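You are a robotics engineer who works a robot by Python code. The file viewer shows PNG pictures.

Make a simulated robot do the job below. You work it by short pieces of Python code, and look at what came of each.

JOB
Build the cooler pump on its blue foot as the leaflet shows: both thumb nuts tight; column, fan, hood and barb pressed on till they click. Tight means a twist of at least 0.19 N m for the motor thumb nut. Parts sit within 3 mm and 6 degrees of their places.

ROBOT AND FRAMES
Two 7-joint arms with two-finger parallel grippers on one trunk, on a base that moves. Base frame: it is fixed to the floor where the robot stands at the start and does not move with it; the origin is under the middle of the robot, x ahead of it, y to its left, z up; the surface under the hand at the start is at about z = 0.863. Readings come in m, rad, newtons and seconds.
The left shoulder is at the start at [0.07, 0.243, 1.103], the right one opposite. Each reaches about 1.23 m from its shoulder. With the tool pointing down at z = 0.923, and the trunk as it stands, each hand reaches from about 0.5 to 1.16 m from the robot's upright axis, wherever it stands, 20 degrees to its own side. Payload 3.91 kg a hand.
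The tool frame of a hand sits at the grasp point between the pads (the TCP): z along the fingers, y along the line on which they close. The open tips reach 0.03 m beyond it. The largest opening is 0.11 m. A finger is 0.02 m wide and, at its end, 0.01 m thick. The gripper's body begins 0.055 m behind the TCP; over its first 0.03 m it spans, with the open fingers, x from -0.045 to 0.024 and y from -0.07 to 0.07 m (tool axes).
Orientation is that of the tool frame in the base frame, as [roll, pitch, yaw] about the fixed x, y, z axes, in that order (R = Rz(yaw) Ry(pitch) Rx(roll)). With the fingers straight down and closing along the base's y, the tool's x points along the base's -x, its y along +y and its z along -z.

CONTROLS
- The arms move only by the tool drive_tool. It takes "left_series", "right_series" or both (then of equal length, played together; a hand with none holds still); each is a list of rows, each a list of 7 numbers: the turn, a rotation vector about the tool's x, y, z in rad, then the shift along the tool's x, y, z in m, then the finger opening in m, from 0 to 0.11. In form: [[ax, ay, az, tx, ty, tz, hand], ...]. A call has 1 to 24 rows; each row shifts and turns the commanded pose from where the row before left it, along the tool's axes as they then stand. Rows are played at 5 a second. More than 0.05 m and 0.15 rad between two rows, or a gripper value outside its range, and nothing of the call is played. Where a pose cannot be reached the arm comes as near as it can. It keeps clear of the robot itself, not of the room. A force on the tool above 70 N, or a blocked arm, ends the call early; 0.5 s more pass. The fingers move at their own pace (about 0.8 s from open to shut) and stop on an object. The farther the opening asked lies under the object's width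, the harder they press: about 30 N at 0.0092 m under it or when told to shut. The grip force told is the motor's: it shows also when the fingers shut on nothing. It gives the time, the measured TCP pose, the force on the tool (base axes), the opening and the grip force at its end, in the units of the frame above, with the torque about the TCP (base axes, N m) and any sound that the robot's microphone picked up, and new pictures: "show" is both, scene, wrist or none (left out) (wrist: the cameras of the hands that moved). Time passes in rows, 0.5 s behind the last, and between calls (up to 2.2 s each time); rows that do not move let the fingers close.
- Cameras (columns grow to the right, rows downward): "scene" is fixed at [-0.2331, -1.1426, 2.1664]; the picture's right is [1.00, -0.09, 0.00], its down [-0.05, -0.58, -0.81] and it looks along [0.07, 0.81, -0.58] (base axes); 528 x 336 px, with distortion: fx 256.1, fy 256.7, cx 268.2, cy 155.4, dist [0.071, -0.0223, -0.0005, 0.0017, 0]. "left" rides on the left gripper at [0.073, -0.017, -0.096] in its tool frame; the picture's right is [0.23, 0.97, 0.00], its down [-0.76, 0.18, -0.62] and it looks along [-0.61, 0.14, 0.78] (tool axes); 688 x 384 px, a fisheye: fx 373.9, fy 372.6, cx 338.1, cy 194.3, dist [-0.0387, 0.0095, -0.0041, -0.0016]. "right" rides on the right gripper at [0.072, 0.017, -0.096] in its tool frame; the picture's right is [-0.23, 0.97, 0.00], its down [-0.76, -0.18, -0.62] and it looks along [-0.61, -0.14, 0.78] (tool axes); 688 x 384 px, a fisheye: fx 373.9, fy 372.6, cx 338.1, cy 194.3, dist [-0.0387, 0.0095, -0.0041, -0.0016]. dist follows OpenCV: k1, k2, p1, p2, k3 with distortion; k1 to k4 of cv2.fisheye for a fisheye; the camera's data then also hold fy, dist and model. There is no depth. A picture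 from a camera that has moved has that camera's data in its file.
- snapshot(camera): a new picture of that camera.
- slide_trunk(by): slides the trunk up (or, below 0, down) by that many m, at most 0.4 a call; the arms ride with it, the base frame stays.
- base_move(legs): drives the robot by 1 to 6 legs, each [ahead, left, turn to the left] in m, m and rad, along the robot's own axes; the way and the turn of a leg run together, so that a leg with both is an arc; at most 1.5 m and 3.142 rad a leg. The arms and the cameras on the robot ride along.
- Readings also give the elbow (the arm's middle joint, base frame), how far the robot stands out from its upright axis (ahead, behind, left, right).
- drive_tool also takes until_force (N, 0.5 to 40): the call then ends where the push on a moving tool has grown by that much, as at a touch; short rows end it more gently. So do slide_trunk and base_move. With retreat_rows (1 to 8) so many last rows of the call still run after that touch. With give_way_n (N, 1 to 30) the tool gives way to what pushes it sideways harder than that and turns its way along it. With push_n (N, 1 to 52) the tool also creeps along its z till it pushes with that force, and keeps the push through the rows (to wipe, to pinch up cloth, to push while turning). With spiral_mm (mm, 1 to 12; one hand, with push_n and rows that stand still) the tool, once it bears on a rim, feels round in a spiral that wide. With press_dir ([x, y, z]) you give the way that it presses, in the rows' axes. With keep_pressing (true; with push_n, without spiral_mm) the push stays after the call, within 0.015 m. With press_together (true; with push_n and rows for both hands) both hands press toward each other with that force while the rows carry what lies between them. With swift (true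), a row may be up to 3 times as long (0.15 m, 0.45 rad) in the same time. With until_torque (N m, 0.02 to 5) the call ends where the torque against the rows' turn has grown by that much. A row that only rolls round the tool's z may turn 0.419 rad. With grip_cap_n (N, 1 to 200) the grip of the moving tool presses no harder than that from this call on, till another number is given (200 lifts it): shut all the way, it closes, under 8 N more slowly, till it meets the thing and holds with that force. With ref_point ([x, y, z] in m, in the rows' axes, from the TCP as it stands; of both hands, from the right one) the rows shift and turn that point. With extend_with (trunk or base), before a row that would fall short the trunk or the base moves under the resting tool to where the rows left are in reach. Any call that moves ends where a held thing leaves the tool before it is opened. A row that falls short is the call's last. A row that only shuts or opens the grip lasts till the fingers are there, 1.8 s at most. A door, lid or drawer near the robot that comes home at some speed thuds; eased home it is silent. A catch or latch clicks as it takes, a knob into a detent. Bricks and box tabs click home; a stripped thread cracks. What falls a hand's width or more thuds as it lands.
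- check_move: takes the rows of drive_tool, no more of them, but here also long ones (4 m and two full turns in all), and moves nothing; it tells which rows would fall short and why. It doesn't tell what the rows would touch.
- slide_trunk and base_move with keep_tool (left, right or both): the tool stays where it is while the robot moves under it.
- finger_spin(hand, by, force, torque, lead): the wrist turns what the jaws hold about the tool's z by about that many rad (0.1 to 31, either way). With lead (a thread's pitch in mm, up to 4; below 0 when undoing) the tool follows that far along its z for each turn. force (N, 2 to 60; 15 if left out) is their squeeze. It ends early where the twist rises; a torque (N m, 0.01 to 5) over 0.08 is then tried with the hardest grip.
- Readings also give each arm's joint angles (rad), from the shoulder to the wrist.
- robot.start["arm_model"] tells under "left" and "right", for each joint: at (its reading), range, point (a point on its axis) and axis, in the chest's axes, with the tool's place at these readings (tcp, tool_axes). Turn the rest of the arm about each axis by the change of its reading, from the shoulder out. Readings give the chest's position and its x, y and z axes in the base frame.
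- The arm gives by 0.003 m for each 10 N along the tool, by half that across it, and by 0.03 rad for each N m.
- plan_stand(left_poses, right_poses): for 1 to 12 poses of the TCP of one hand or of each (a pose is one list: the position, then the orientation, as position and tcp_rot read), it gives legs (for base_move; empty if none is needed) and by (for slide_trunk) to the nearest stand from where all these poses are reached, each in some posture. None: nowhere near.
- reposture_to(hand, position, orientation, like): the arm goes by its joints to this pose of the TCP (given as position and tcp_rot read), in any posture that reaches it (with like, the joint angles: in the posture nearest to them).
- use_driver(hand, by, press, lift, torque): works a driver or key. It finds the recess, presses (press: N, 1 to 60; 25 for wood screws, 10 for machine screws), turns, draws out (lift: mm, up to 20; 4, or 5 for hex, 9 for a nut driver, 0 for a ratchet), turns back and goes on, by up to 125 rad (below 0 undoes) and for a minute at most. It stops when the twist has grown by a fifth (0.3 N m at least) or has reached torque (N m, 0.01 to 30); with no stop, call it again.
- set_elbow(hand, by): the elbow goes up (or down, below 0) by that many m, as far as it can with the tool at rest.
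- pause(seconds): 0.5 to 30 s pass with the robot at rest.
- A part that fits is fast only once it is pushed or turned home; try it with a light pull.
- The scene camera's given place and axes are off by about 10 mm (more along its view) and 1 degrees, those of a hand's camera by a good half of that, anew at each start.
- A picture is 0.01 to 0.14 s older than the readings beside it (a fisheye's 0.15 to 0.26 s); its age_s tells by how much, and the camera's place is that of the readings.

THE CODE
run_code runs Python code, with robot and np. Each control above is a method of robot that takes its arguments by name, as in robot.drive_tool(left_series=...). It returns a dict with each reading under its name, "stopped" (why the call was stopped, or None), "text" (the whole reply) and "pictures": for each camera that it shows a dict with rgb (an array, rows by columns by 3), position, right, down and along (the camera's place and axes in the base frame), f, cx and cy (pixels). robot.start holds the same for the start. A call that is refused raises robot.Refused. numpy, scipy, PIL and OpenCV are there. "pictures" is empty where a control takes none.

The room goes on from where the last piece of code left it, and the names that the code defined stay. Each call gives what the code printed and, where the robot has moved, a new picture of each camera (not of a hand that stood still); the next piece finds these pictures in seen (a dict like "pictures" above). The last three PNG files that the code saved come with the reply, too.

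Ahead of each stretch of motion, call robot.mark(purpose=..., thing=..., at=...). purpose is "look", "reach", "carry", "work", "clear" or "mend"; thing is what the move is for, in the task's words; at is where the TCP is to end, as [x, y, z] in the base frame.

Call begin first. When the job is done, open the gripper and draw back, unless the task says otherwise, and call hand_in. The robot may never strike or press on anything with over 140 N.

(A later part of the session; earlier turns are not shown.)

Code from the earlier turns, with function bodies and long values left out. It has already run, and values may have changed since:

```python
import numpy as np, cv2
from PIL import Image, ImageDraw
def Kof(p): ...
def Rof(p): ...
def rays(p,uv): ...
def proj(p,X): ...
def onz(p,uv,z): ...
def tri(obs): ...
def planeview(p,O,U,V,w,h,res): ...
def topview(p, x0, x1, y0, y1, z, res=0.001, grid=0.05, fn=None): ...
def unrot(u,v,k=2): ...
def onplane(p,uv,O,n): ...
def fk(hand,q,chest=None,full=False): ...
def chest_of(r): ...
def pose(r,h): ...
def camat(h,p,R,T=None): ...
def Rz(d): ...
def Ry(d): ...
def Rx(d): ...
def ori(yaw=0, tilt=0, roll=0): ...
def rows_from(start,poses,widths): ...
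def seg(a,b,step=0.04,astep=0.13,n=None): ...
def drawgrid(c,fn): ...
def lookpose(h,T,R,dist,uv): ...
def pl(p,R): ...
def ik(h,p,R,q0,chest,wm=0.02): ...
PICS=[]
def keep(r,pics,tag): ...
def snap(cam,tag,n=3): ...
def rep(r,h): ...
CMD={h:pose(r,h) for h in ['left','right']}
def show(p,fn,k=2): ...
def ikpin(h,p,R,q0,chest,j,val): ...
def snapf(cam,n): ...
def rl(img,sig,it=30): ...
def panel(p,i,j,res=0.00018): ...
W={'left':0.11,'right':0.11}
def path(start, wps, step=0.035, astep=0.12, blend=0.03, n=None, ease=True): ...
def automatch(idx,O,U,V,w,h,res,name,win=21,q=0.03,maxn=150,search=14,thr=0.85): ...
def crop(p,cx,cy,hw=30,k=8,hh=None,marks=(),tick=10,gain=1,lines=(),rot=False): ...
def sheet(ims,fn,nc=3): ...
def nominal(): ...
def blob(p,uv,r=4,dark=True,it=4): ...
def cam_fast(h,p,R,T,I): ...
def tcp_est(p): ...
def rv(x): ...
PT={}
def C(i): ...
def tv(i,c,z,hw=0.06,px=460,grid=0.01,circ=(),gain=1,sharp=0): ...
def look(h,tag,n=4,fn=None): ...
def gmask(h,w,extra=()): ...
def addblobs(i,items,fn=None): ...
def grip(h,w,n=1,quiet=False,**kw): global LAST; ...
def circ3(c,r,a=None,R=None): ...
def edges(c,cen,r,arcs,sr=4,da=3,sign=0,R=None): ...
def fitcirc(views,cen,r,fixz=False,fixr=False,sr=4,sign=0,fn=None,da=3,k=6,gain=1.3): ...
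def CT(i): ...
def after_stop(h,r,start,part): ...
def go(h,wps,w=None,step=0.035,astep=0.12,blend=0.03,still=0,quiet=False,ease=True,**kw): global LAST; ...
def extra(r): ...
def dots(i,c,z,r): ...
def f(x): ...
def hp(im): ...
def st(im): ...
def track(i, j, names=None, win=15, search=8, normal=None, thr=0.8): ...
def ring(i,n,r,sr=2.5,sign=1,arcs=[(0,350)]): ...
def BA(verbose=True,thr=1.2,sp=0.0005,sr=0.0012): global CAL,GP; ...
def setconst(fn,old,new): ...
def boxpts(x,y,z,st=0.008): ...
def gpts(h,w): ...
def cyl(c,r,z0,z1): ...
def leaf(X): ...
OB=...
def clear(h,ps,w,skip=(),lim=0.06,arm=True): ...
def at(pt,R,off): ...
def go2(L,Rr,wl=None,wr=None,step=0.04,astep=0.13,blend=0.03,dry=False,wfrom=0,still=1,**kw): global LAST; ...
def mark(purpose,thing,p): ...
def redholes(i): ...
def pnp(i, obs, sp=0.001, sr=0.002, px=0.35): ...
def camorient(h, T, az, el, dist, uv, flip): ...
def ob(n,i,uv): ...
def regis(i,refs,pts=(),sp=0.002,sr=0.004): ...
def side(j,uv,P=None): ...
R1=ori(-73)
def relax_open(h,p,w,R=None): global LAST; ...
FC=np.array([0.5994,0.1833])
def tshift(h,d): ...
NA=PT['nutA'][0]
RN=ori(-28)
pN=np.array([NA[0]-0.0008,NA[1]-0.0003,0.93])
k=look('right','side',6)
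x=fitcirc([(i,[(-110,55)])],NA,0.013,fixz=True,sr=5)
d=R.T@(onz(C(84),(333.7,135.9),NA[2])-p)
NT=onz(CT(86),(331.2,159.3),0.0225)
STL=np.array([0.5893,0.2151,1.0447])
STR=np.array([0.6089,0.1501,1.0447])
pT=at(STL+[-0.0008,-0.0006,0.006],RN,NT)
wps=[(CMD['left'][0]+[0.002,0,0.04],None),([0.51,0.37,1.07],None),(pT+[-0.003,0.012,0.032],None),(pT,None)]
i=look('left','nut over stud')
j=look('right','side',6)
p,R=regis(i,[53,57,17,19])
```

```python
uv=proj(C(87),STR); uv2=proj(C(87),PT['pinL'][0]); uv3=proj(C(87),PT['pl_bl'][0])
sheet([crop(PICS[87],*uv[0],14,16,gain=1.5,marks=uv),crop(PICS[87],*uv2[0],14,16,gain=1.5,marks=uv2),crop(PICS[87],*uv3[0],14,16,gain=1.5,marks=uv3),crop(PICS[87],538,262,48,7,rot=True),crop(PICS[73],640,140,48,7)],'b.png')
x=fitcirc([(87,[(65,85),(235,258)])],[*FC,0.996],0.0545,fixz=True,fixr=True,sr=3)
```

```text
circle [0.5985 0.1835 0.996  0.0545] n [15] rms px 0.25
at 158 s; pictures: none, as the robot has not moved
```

View /workdir/runs/start0/b.png

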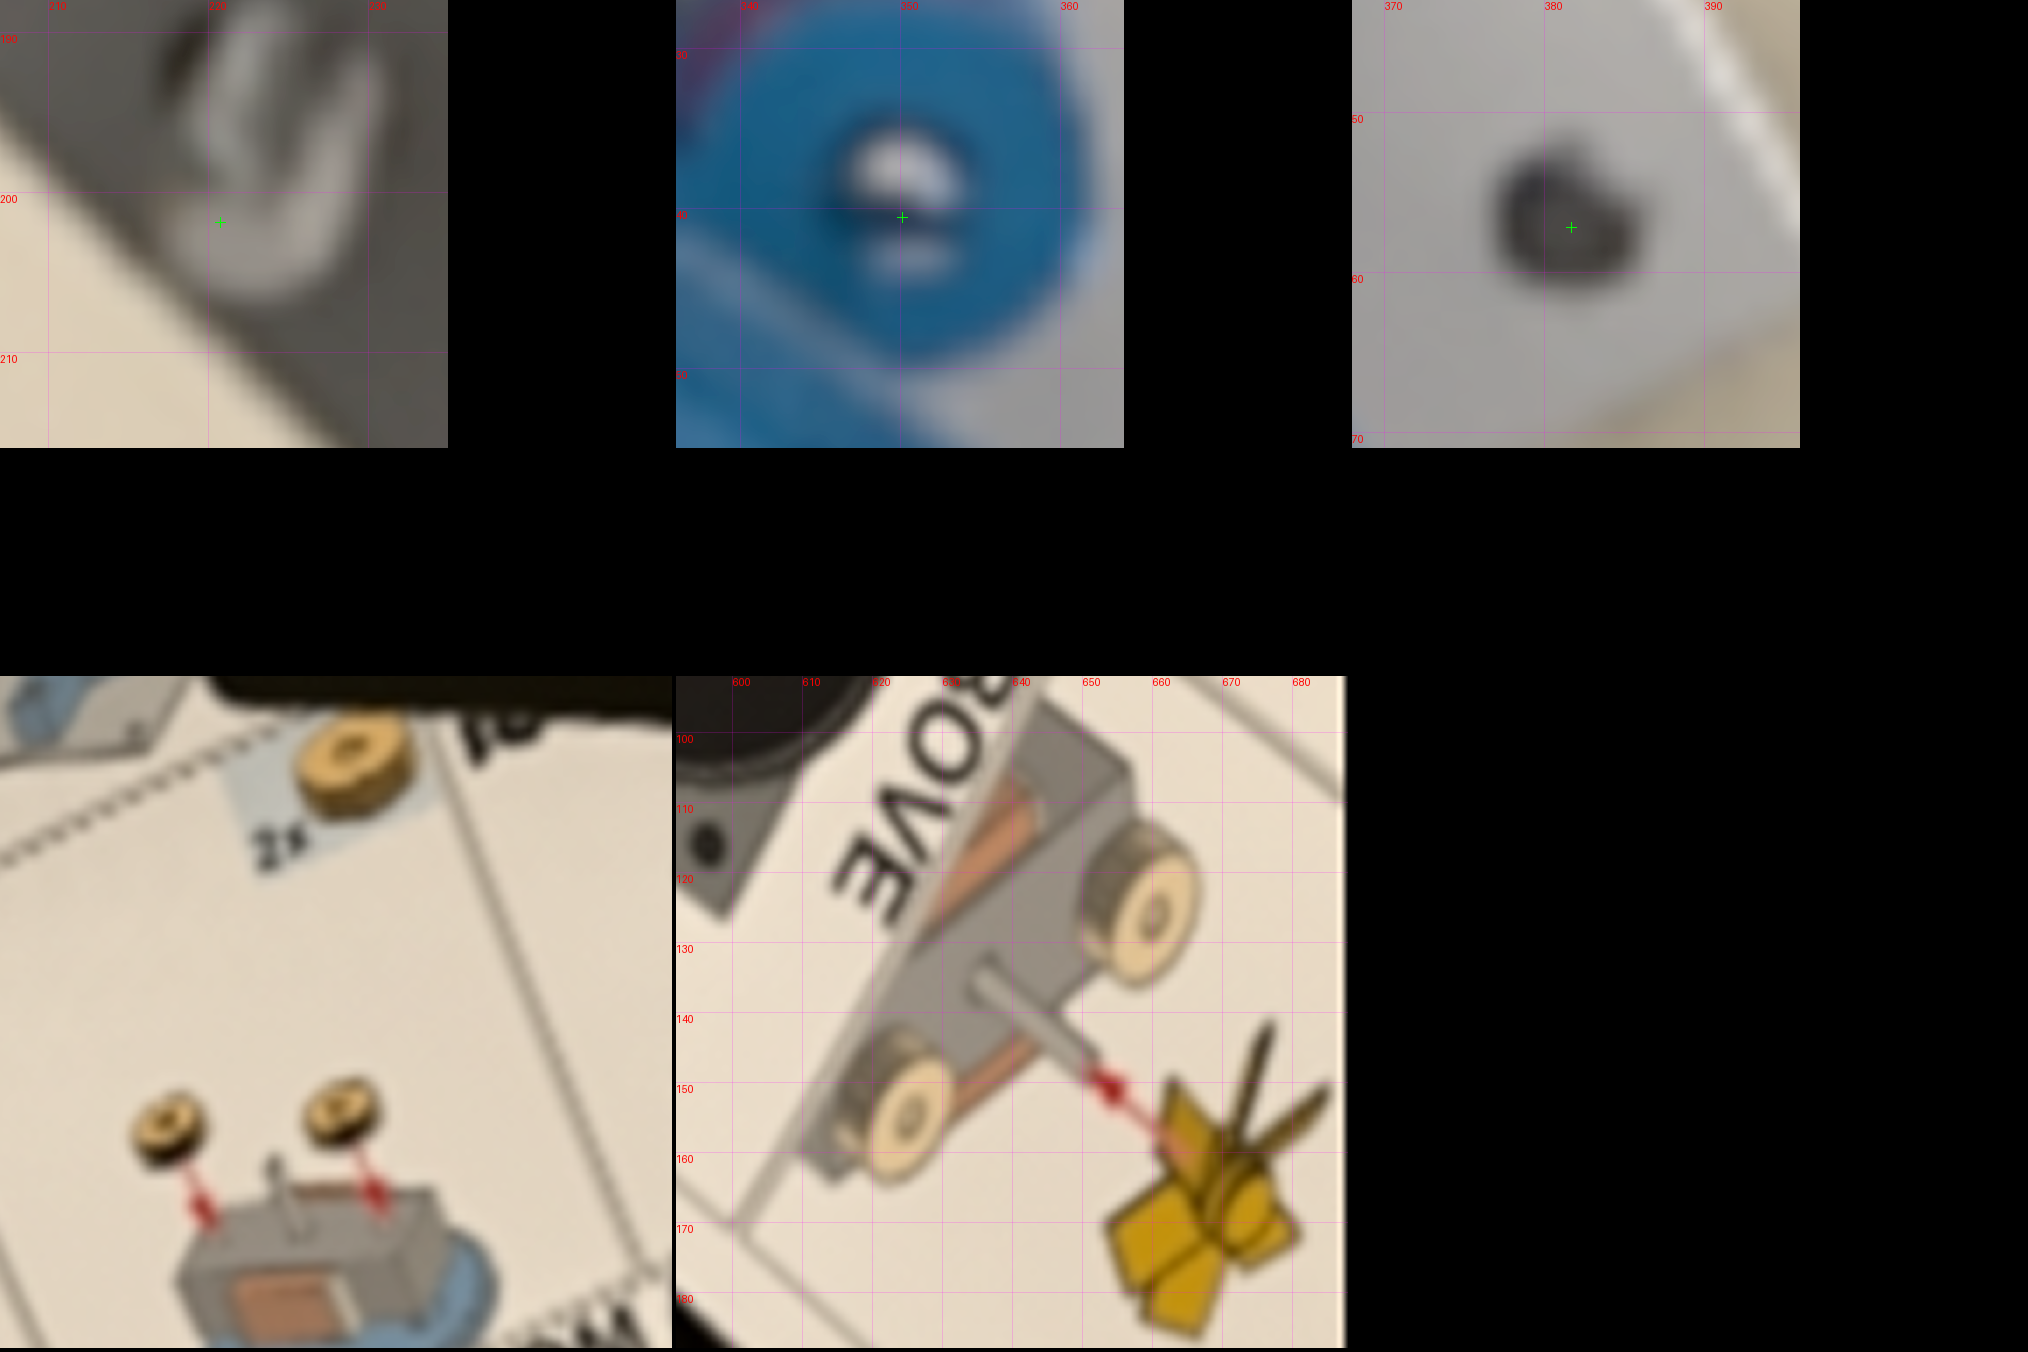

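```python
def sheet(ims,fn,nc=3):
    rows=[]; cur=[]; w=0
    for im in ims:
        if cur and (w+im.shape[1]>1900 or len(cur)>=nc): rows.append(cur); cur=[]; w=0
        cur.append(im); w+=im.shape[1]+4
    rows.append(cur)
    S=np.zeros((sum(max(i.shape[0] for i in r_)+4 for r_ in rows),max(sum(i.shape[1]+4 for i in r_) for r_ in rows),3),np.uint8); y=0
    for r_ in rows:
        x=0
        for im in r_: S[y:y+im.shape[0],x:x+im.shape[1]]=im; x+=im.shape[1]+4
        y+=max(i.shape[0] for i in r_)+4
    Image.fromarray(S).save(fn)
c0=CMD['left'][0]+[-0.0001,0.0014,0]
r=go('left',[(c0,None),(c0-[0,0,0.009],None)],step=0.0014,blend=0,until_force=4)
i=look('left','nut on stud'); j=look('right','side',6); regis(j,[38]); PICS[i]['mask']=PICS[87]['mask']; p,R=regis(i,[87]); print(p+R@NT-STL,R[:,2])
sheet([crop(PICS[i],332,150,45,8,gain=1.4,marks=proj(C(i),[STL,p+R@NT])),crop(PICS[j],308,75,30,12,gain=1.4)],'a.png')
```

```text
t 160.3 stop stopped in row 7 (left hand): the force on the tool changed by as much as was asked; the commanded pose now lies on the row's line, as far along as the tool got pos [0.59, 0.2149, 1.0771] rot [3.138, 0.0, 2.654] F [-2.0, 1.8, 2.1] M [-0.01, 0.03, -0.02] w 0.0234 g 18.5 q [1.262, 0.984, -1.319, 2.257, 1.424, -1.674, 0.754]
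   err mm [ 1.  -0.7  2.9] deg [ 0.18 -0.1   0.06]
view 89 nut on stud tcp [0.5898 0.2158 1.077 ] minus cmd mm [ 0.8  0.2 -0.1] mrad [ 3.2 -1.8  0.5]
view 90 side tcp [0.557  0.0084 1.0403] minus cmd mm [-2.  -1.1 -0.2] mrad [-2.9  2.6  3.8]
93 pnp [ 0.6 -0.2 -0.1  0.9 -1.4 -0.2] res [-0.1 -0.1 -0.1  0.  -0.1  0.2 -0.   0.   0.1 -0.1  0.   0.1 -0.   0.  -0.  -0. ]
114 pnp [ 0.6 -0.6 -0.4  1.1  1.4  0.3] res [ 0.1  0.1 -0.   0.   0.3  0.1  0.  -0.2  0.1  0.   0.2  0.2 -0.1 -0.   0.1  0.1]
[ 0.0005  0.0005 -0.0006] [ 0.0005  0.0042 -1.    ]
at 160 s; pictures: scene, left, a.png
```

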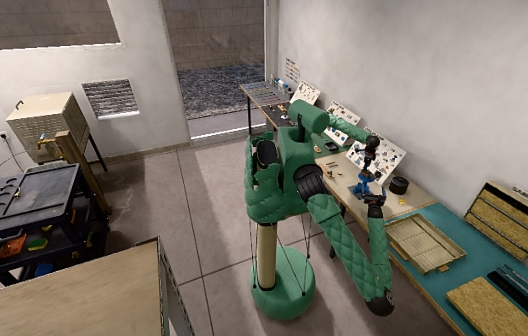

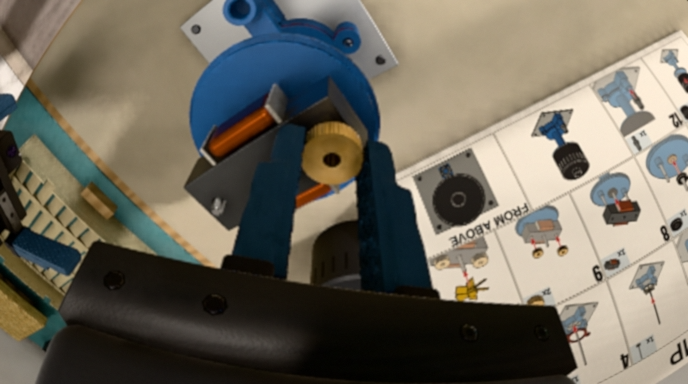

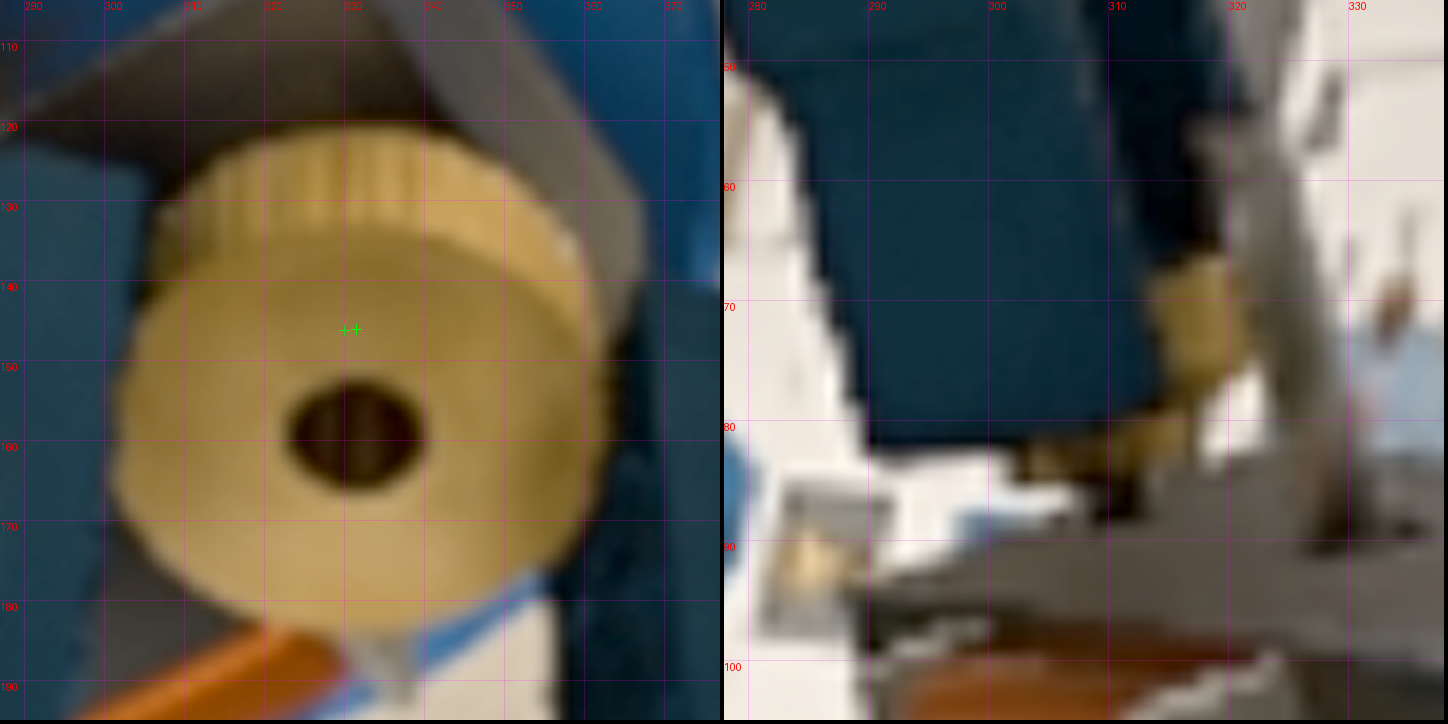

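```python
mark('work','thumb nut',CMD['left'][0]-[0,0,0.004])
r=robot.finger_spin(hand='left',by=6.28,force=15,torque=0.27,lead=1.0); LAST=r; print(r['text'])
i=look('left','nut turned'); j=look('right','side',6); regis(j,[38])
sheet([crop(PICS[i],332,150,45,8,gain=1.4),crop(PICS[j],308,75,30,12,gain=1.4)],'a.png')
```

```text
time_s: 172.8
left_position: [0.5882, 0.2169, 1.0748]
left_tcp_rot: [3.141, 0.008, -0.487]
left_ft_force: [0.1, -0.8, 0.4]
left_mean force: [-0.28, 0.54, -0.02]
left_torque: [0.02, 0.03, 0.01]
left_width: 0.0376
left_grip_force: 0.1
left_joint angles: [1.152, 0.969, -1.197, 2.258, 1.401, -1.738, -2.398]
left_elbow: [0.3837, 0.6676, 1.1941]
right_position: [0.5569, 0.0083, 1.0398]
right_tcp_rot: [-0.012, -1.381, -1.875]
right_ft_force: [0.2, -0.1, 0.0]
right_mean force: [0.13, -0.02, 0.5]
right_torque: [-0.03, 0.03, -0.02]
right_width: 0.11
right_grip_force: 0.0
right_joint angles: [0.6, 0.86, -1.183, 2.224, -2.475, -0.161, 0.195]
right_elbow: [0.2933, -0.63, 1.0133]
trunk travel left (down, up): [-0.763, 0.177]
robot x, y, heading: [-0.0015, -0.0028, -0.001]
stands out: [0.687, 0.27, 0.757, 0.72]
chest position: [0.0102, 0.0001, 1.319]
chest axes: [[1.0, 0.0, -0.0075], [0.0, 1.0, -0.0005], [0.0075, 0.0005, 1.0]]
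fingers rolled: 6.283
strokes: 3
view 91 nut turned tcp [0.5887 0.2163 1.0757] minus cmd mm [-0.4  0.7 -1.4] mrad [   -9.9     4.9 -3139.9]
view 92 side tcp [0.5571 0.0082 1.0402] minus cmd mm [-1.8 -1.2 -0.3] mrad [-2.8  2.8  3.3]
89 pnp [ 0.3 -0.4  0.3  0.6 -1.3  0.5] res [-0.1 -0.1 -0.1  0.  -0.1  0.2 -0.  -0.   0.1 -0.1  0.1  0.1  0.   0.  -0.  -0.1]
at 173 s; pictures: scene, left, a.png
```

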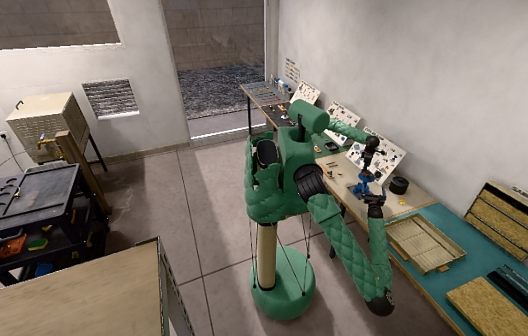

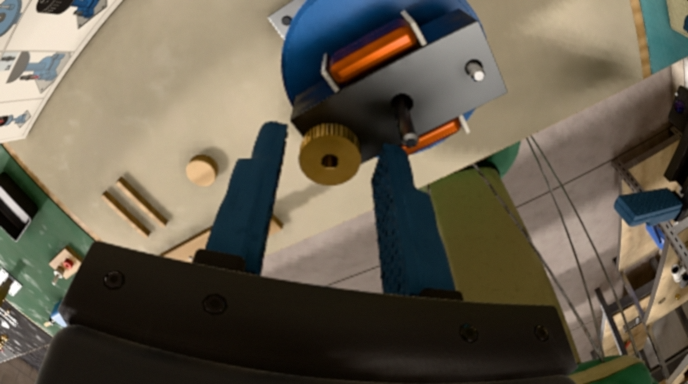

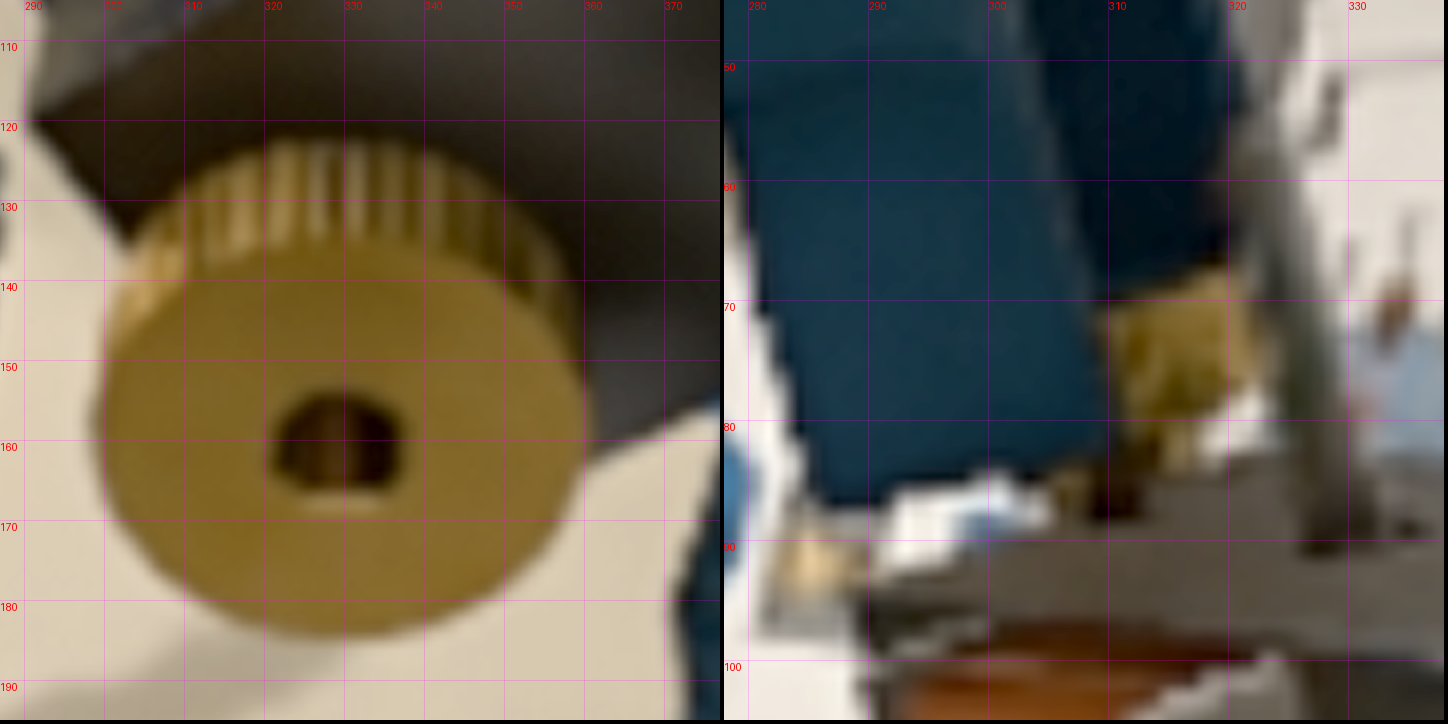

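```python
r=robot.finger_spin(hand='left',by=31,force=15,torque=0.27,lead=1.0); LAST=r; rep(r,'left'); extra(r)
i=look('left','nut turned'); j=look('right','side',6); regis(j,[38])
sheet([crop(PICS[i],332,150,45,8,gain=1.4),crop(PICS[j],308,75,30,12,gain=1.4)],'a.png')
```

```text
t 230.8 stop the twist at the wrist rose to the torque asked for pos [0.5888, 0.2172, 1.0723] rot [-3.138, -0.003, 2.272] F [0.1, -0.3, 0.6] M [0.0, 0.02, 0.03] w 0.0374 g 0.1 q [0.939, 0.904, -0.953, 2.257, 1.328, -1.876, 0.326]
    left_mean force : [-0.77, -0.93, 0.6]
    right_mean force : [-0.01, 0.08, 0.02]
    fingers rolled : 19.111
    strokes : 9
view 93 nut turned tcp [0.5888 0.2174 1.0717] minus cmd mm [-0.2  1.8 -5.4] mrad [  -0.5    5.3 -380.6]
view 94 side tcp [0.5573 0.0081 1.0402] minus cmd mm [-1.6 -1.3 -0.3] mrad [-2.8  2.8  3.2]
94 pnp [ 0.  -0.3 -0.1  1.5 -1.5 -0.3] res [ 0.2 -0.2 -0.  -0.  -0.  -0.  -0.1  0.2 -0.1 -0.   0.1 -0.1  0.   0.2 -0.1  0.1]
at 231 s; pictures: scene, left, a.png
```

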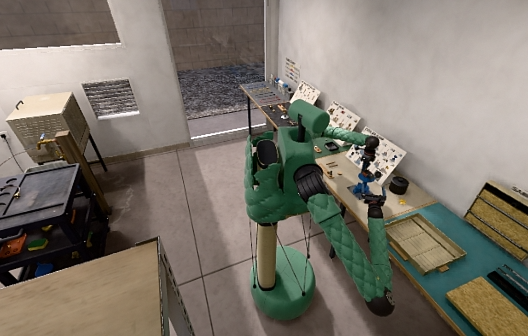

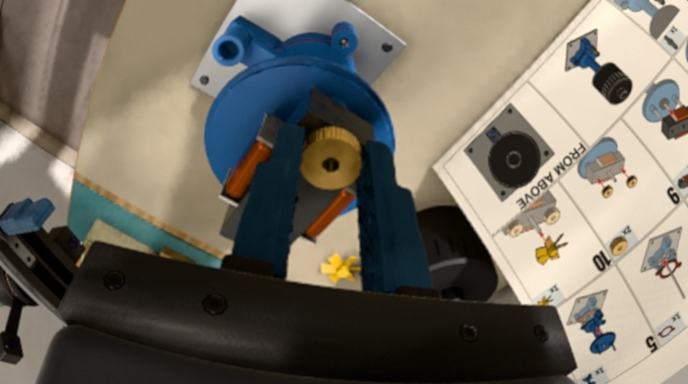

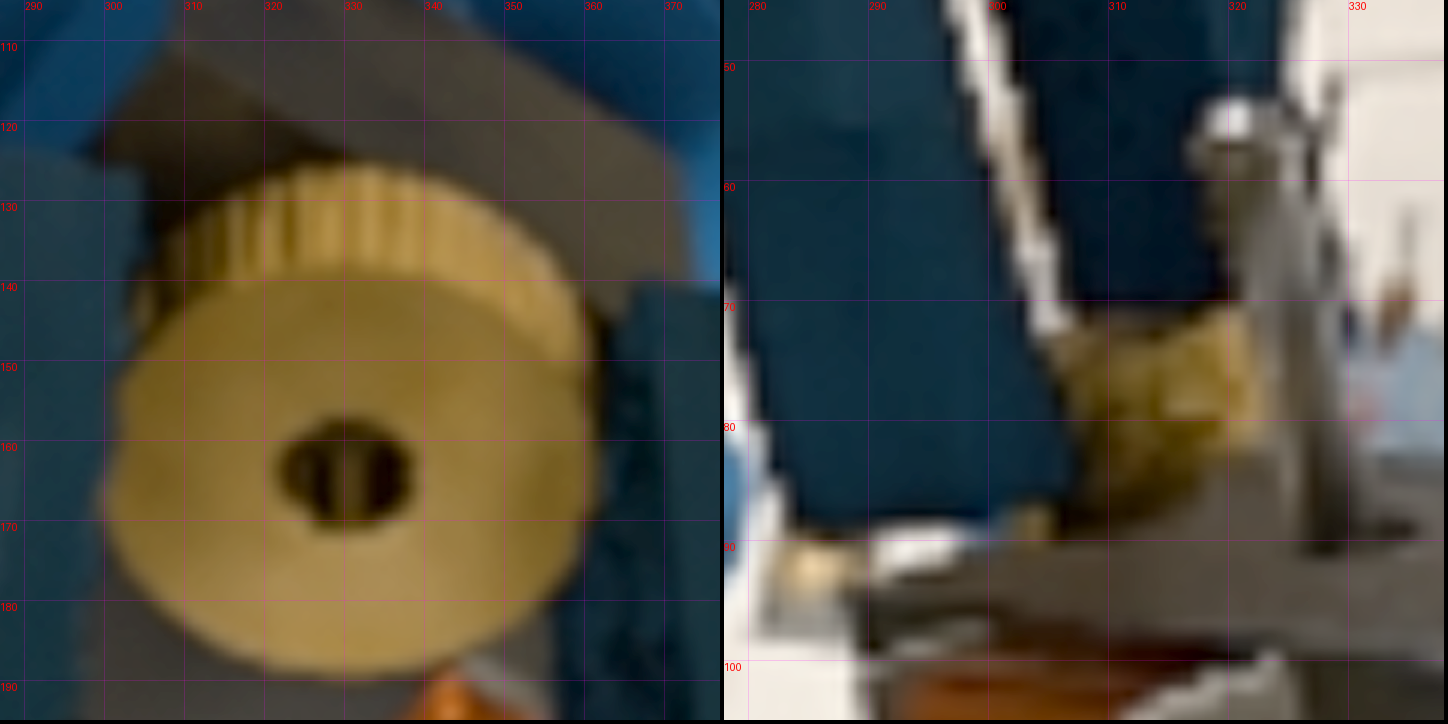

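```python
CMD['left']=tcp_est(PICS[93]); W['left']=0.0375
NB=PT['nutB'][0]; pN=np.array([NB[0],NB[1],0.926])
mark('reach','thumb nut',pN-[0,0,0.017])
wps=[(CMD['left'][0]+[-0.001,0.003,0.04],None),([0.51,0.35,1.06],ori(-62)),([0.418,0.39,0.965],R1),(pN,R1)]
OB['barb']=cyl(PT['barb'][0][:2],0.012,0.86,0.924)
ps=go2(wps,None,dry=True,blend=0.015,still=2)['left']; clear('left',ps,0.04,arm=False)
```

```text
every row is in reach
left clearances {('fingers', 'shaft'): (0.0219, 0.0), ('fingers', 'barb'): (0.0064, 0.82), ('fingers', 'table'): (0.032, 0.93), ('body', 'barb'): (0.057, 0.93)} q end [ 0.94  0.9  -0.95  2.26  1.33 -1.88  0.33]
at 231 s; pictures: scene
```

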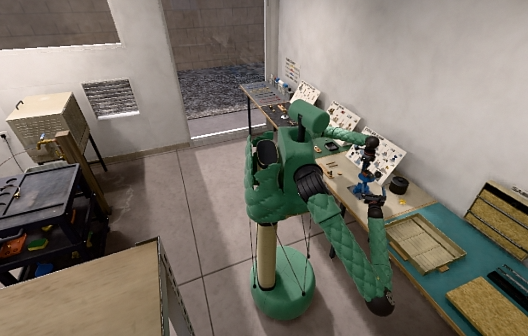

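```python
wps=[(CMD['left'][0]+[-0.001,0.003,0.04],None),([0.51,0.36,1.06],ori(-62)),([0.413,0.398,0.968],R1),(pN,R1)]
ps=go2(wps,None,dry=True,blend=0.015,still=2)['left']; clear('left',ps,0.0375,arm=False)
r=go2(wps,None,blend=0.015,step=0.035,still=2)
i=look('left','over nut B'); k=look('right','side',6); regis(k,[38])
p,R=tcp_est(PICS[i]); uv=blob(PICS[i],proj(C(i),NB)[0],11); print(uv,R.T@(onz(C(i),uv,NB[2])-p))
sheet([crop(PICS[i],332,150,60,6,hh=80,gain=1.2,marks=[uv]),crop(PICS[k],335,100,60,7,gain=1.3)],'a.png')
```

```text
every row is in reach
left clearances {('fingers', 'shaft'): (0.0217, 0.0), ('fingers', 'barb'): (0.0128, 0.82), ('fingers', 'table'): (0.032, 0.93), ('body', 'barb'): (0.057, 0.93)} q end [ 0.94  0.9  -0.95  2.26  1.33 -1.88  0.33]
t 234.2 stop None pos [0.4058, 0.3864, 0.9264] rot [-3.139, -0.001, 1.864] F [0.4, 1.1, 0.7] M [0.01, -0.01, -0.03] w 0.0374 g 0.1 q [0.742, 1.492, -1.276, 2.477, 1.1, -1.3, -0.237]
    left_mean force : [-0.11, 0.01, 0.1]
    right_mean force : [0.18, -0.18, 0.04]
view 95 over nut B tcp [0.4057 0.3866 0.9259] minus cmd mm [-0.4 -1.2 -0.1] mrad [ 0.2  2.8 -2.5]
view 96 side tcp [0.5565 0.0078 1.0406] minus cmd mm [-2.5 -1.7  0.1] mrad [-3.8  3.   3.3]
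87 pnp [ 0.7  0.6  0.4  0.4 -0.9  1. ] res [-0.1 -0.1  0.  -0.1 -0.1  0.   0.2 -0.  -0.  -0.1  0.1  0.1  0.   0.   0.  -0.1]
[332.7143 137.1178] [0.0009 0.0003 0.04  ]
at 234 s; pictures: scene, left, a.png
```

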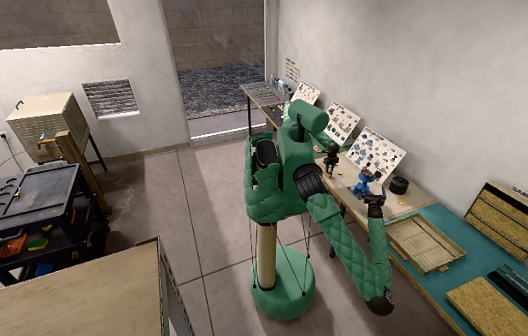

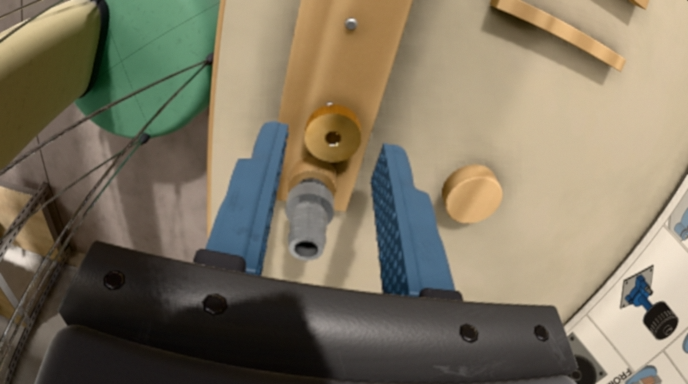

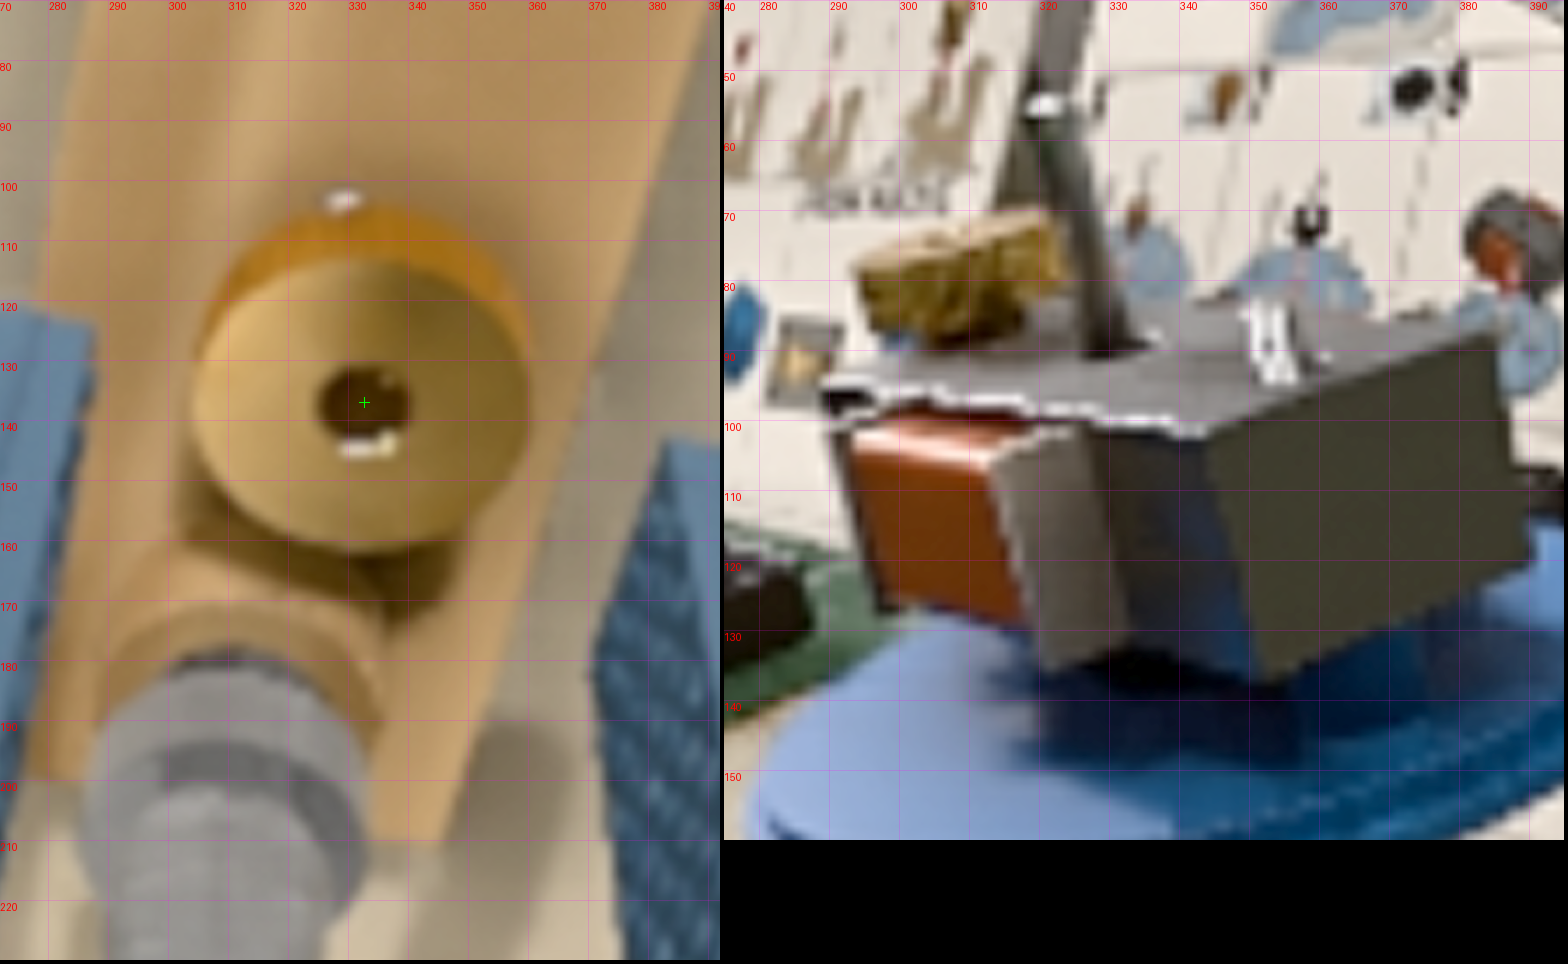

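```python
r=go('left',[(tshift('left',[0.0006,0.0003,0.0168]),None)],step=0.008)
r=grip('left',0.0,grip_cap_n=18)
i=look('left','nut B gripped'); p,R=tcp_est(PICS[i]); uv=blob(PICS[i],(331,159),12)+[0,0.4]; NT=onz(CT(i),uv,p[2]-NB[2]); print(uv,NT); NT[2]+=0.013
assert 0.022<r['left_width']<0.026
STR=np.array([0.6089,0.1507,1.0447]); pT=at(STR+[0,0,0.004],RN,NT)
mark('carry','thumb nut',pT-[0,0,0.008])
wps=[(CMD['left'][0]+[0.002,0.002,0.04],None),([0.51,0.37,1.08],ori(-55)),([0.585,0.22,1.135],ori(-34)),(pT+[0,0.002,0.045],RN),(pT,RN)]
OB['nut1']=cyl(STL[:2],0.013,1.03,1.05)
ps=go2(wps,None,dry=True,blend=0.015,step=0.032,still=2)['left']; clear('left',ps,0.024,arm=False)
```

```text
t 235.4 stop None pos [0.4062, 0.3889, 0.9099] rot [-3.139, -0.001, 1.864] F [-0.3, 0.0, 0.6] M [-0.02, 0.02, 0.0] w 0.0374 g 0.1 q [0.721, 1.482, -1.29, 2.457, 1.07, -1.279, -0.236]
   err mm [0.  0.4 0.7] deg [ 0.01  0.16 -0.2 ]
t 236.8 stop None pos [0.4058, 0.3872, 0.9077] rot [3.141, -0.002, 1.865] F [0.3, 0.7, 0.2] M [-0.05, 0.01, 0.0] w 0.0239 g 17.0 q [0.719, 1.484, -1.29, 2.461, 1.063, -1.276, -0.234]
    left_mean force : [-0.15, 0.29, 0.3]
    right_mean force : [-0.26, 0.02, -0.1]
view 97 nut B gripped tcp [0.4058 0.3881 0.9084] minus cmd mm [-0.4 -0.4 -0.8] mrad [ 1.6 -1.1 -2.1]
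[331.3466 160.904 ] [-0.      0.0002  0.0225]
every row is in reach
left clearances {('fingers', 'table'): (0.0306, 0.0), ('fingers', 'barb'): (0.0087, 0.08), ('body', 'barb'): (0.0556, 0.0), ('fingers', 'nut1'): (0.0322, 0.98), ('fingers', 'shaft'): (0.0106, 0.92), ('fingers', 'column'): (0.0547, 0.98)} q end [ 0.72  1.48 -1.29  2.46  1.06 -1.28 -0.23]
at 237 s; pictures: scene, left
```

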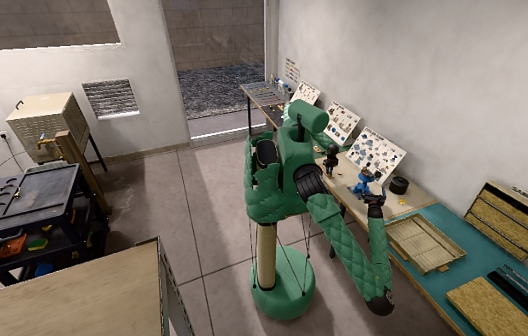

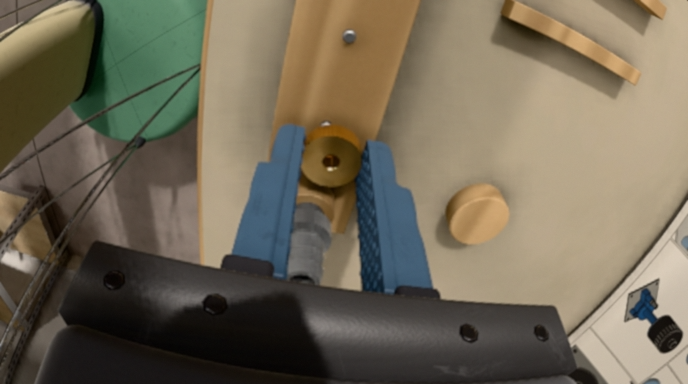

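```python
wps[3]=(pT+[0,-0.001,0.048],RN)
r=go2(wps,None,blend=0.013,step=0.03,still=2)
i=look('left','nut over stud'); j=look('right','side',6); regis(j,[38]); PICS[i]['mask']=gmask('left',0.024); p,R=regis(i,[87,53,17,19]); print(p+R@NT-STR,R[:,2],blob(PICS[i],(331,160),12))
sheet([crop(PICS[i],342,120,90,4,gain=1.4,marks=proj(C(i),[STR,p+R@NT,STL+[0,0,0.0055]])),crop(PICS[j],350,75,35,12,gain=1.4,marks=proj(C(j),[STR,p+R@NT]))],'a.png')
```

```text
t 240.8 stop None pos [0.6089, 0.1487, 1.0838] rot [3.139, 0.002, 2.652] F [-0.1, 0.3, -0.4] M [0.0, 0.02, 0.0] w 0.0239 g 16.8 q [1.23, 0.831, -1.265, 2.204, 1.403, -1.744, 0.833]
    left_mean force : [-0.24, -0.5, -0.75]
    right_mean force : [0.0, 0.39, 0.06]
view 98 nut over stud tcp [0.6084 0.1488 1.0841] minus cmd mm [-0.4 -1.8 -0.1] mrad [ 1.1 -3.3 -1.3]
view 99 side tcp [0.5574 0.0067 1.0403] minus cmd mm [-1.5 -2.7 -0.2] mrad [-2.8  3.6  2.7]
91 pnp [-0.3  1.   0.   1.  -2.7  0.2] res [ 0.2 -0.2 -0.2 -0.1 -0.  -0.1 -0.   0.   0.   0.   0.   0.2 -0.1  0.1 -0.1  0. ]
104 pnp [ 0.   0.1  0.6  1.1 -1.8  0. ] res [ 0.  -0.   0.3  0.1 -0.1 -0.2  0.1  0.   0.2  0.2 -0.2 -0.1  0.2  0.   0.3 -0. ]
[-0.0002 -0.0015  0.0045] [ 0.005   0.0022 -1.    ] [330.6552 161.1767]
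at 241 s; pictures: scene, left, a.png
```

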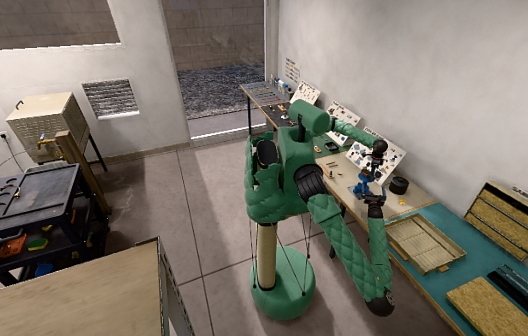

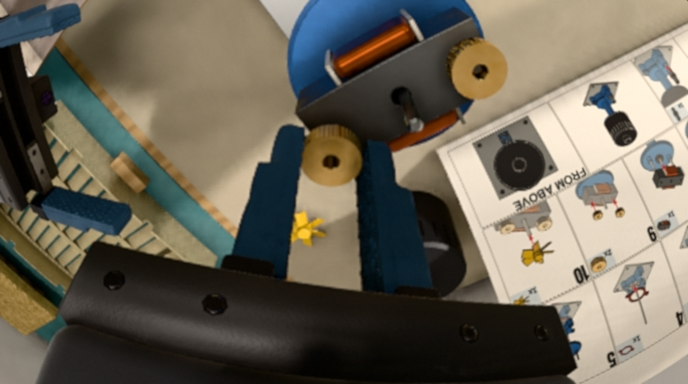

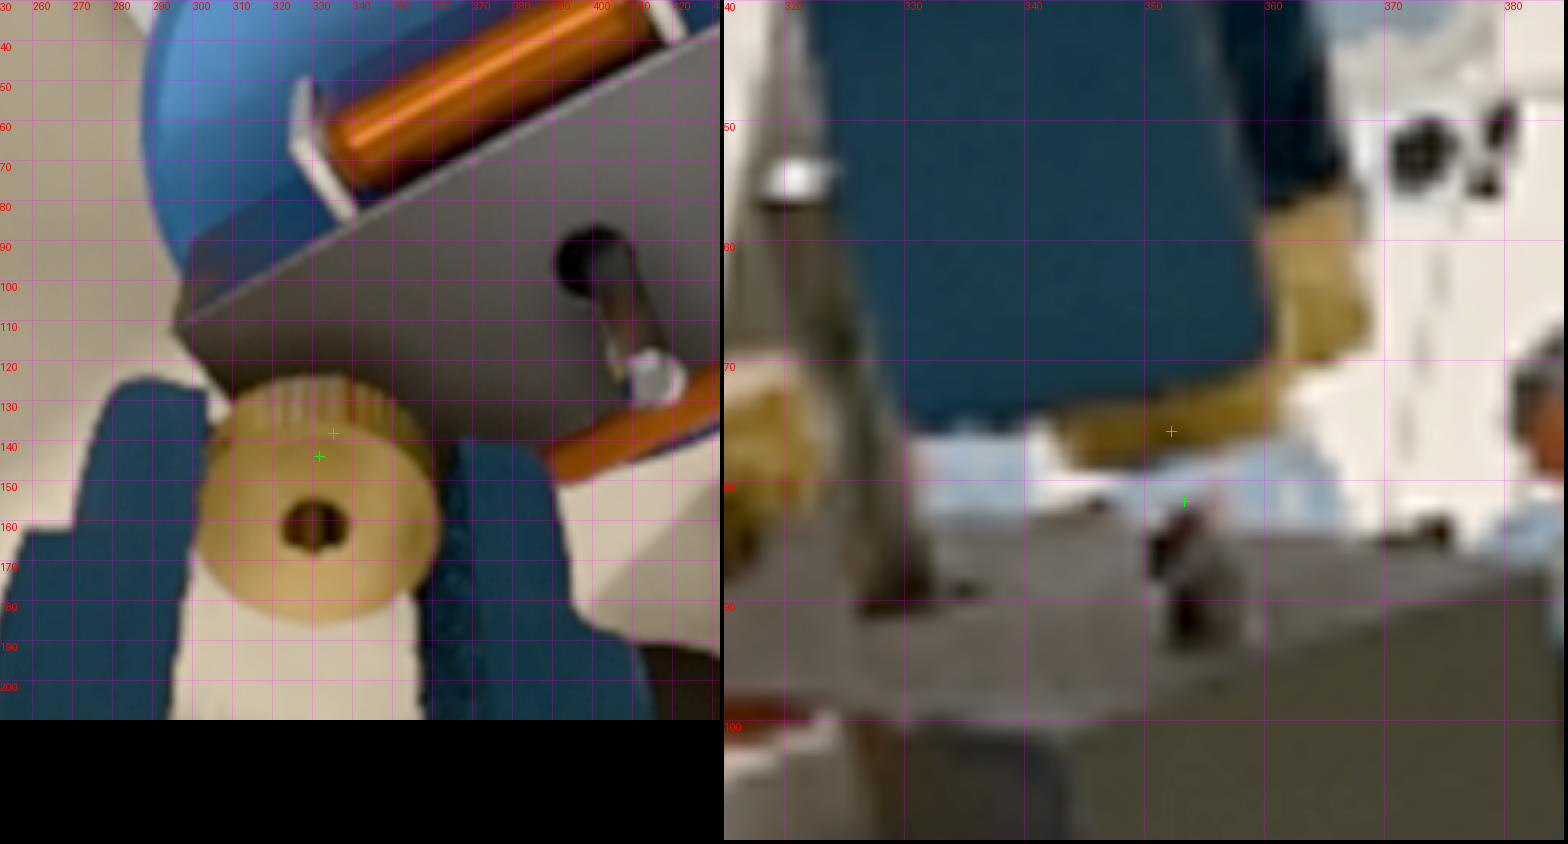

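```python
print('nut1',onz(C(98),blob(PICS[98],(481,72),11),1.0505))
RN2=rv([-0.0015,0.004,0])@CMD['left'][1]; c0=CMD['left'][0]+[0.0002,0.0014,0]
r=go('left',[(c0,RN2),(c0-[0,0,0.0105],RN2)],step=0.0014,blend=0,until_force=4)
i=look('left','nut on stud'); j=look('right','side',6); regis(j,[38]); PICS[i]['mask']=PICS[87]['mask']; p,R=regis(i,[98]); print(p+R@NT-STR,R[:,2])
sheet([crop(PICS[i],332,150,45,8,gain=1.4,marks=proj(C(i),[STR,p+R@NT])),crop(PICS[j],350,78,30,12,gain=1.4)],'a.png')
```

```text
nut1 [0.5889 0.2157 1.0505]
t 243.0 stop stopped in row 9 (left hand): the force on the tool changed by as much as was asked; the commanded pose now lies on the row's line, as far along as the tool got pos [0.6086, 0.1503, 1.0775] rot [-3.141, -0.008, 2.651] F [-0.9, -0.8, 0.3] M [0.04, 0.06, -0.02] w 0.0238 g 17.2 q [1.222, 0.833, -1.269, 2.197, 1.403, -1.74, 0.826]
   err mm [-0.4 -1.6  3.8] deg [ 0.27  0.19 -0.11]
view 100 nut on stud tcp [0.6084 0.1504 1.0781] minus cmd mm [-0.6 -1.6  0.6] mrad [ 4.6  2.8 -1.7]
view 101 side tcp [0.5575 0.0068 1.0403] minus cmd mm [-1.5 -2.6 -0.2] mrad [-2.8  3.6  2.9]
95 pnp [-0.1  0.7  0.   1.2 -1.7  0.1] res [ 0.1 -0.2 -0.1 -0.2 -0.   0.  -0.   0.1 -0.1  0.   0.1  0.1 -0.   0.2 -0.1  0.1]
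100 pnp [ 0.4  0.3 -0.8  0.3 -0.9 -0.2] res [ 0.1 -0.   0.4  0.1  0.  -0.2  0.2 -0.  -0.2 -0.1  0.3  0.   0.4 -0.   0.1 -0. ]
[-0.0002  0.0003 -0.003 ] [-0.0058  0.0034 -1.    ]
at 243 s; pictures: scene, left, a.png
```

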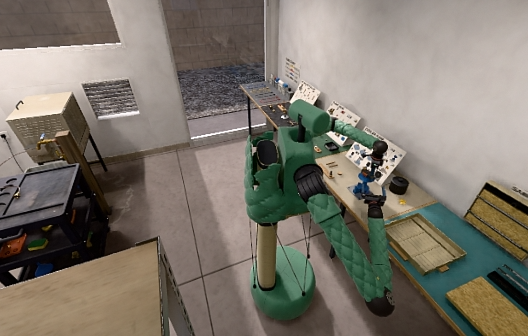

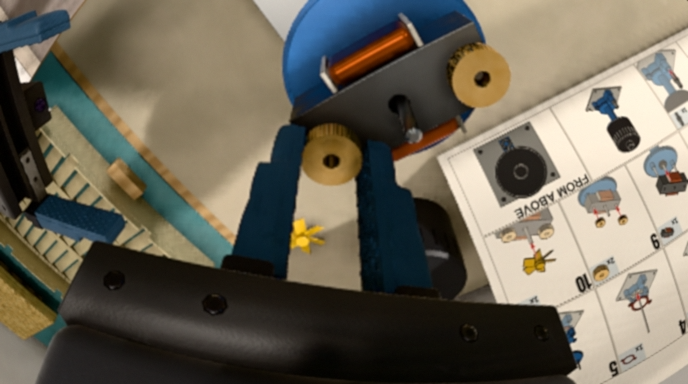

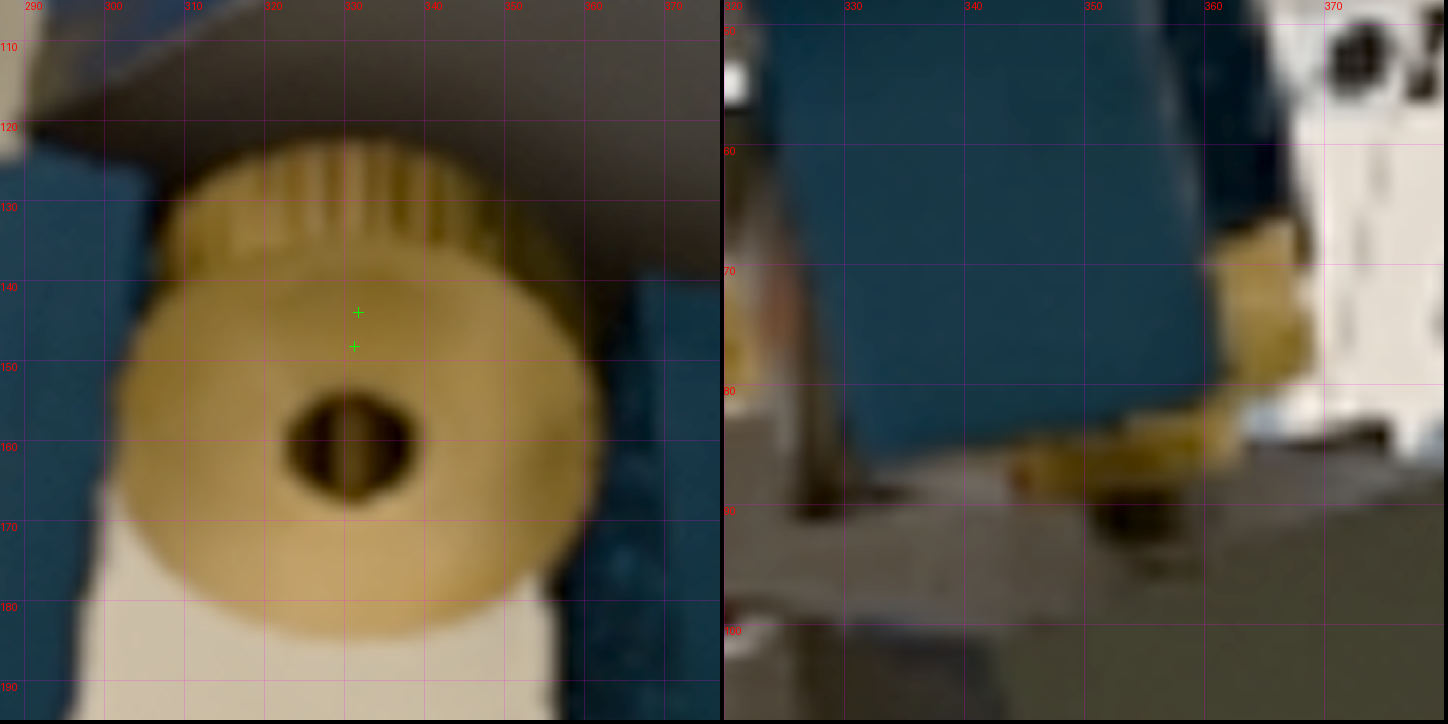

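```python
mark('work','thumb nut',CMD['left'][0]-[0,0,0.004])
r=robot.finger_spin(hand='left',by=31,force=15,torque=0.27,lead=1.0); LAST=r; rep(r,'left'); extra(r)
i=look('left','nut turned'); j=look('right','side',6); regis(j,[38])
sheet([crop(PICS[i],332,150,45,8,gain=1.4),crop(PICS[j],340,78,45,8,gain=1.4)],'a.png')
print(r['left_elbow'],r['right_joint angles'])
```

```text
t 314.3 stop the twist at the wrist rose to the torque asked for pos [0.6084, 0.1506, 1.072] rot [3.14, -0.007, -2.959] F [-0.4, -0.6, -0.5] M [0.01, -0.04, -0.01] w 0.0374 g 0.1 q [0.913, 0.721, -0.911, 2.199, 1.265, -1.988, 1.433]
    left_mean force : [-0.4, -0.05, 0.25]
    right_mean force : [-0.05, -0.15, -0.06]
    fingers rolled : 26.442
    strokes : 12
view 102 nut turned tcp [0.6082 0.1504 1.0722] minus cmd mm [-0.8 -1.5 -5.3] mrad [  5.    3.7 671.2]
view 103 side tcp [0.5574 0.0066 1.0404] minus cmd mm [-1.6 -2.8 -0.1] mrad [-2.7  3.6  2.9]
90 pnp [-0.   0.6  0.3  0.6 -1.  -0.1] res [ 0.  -0.2  0.  -0.2  0.  -0.1 -0.   0.1 -0.1 -0.1  0.  -0.  -0.   0.2 -0.1  0.1]
[0.4203, 0.5787, 1.0737] [0.6, 0.86, -1.182, 2.225, -2.475, -0.159, 0.195]
at 314 s; pictures: scene, left, a.png
```

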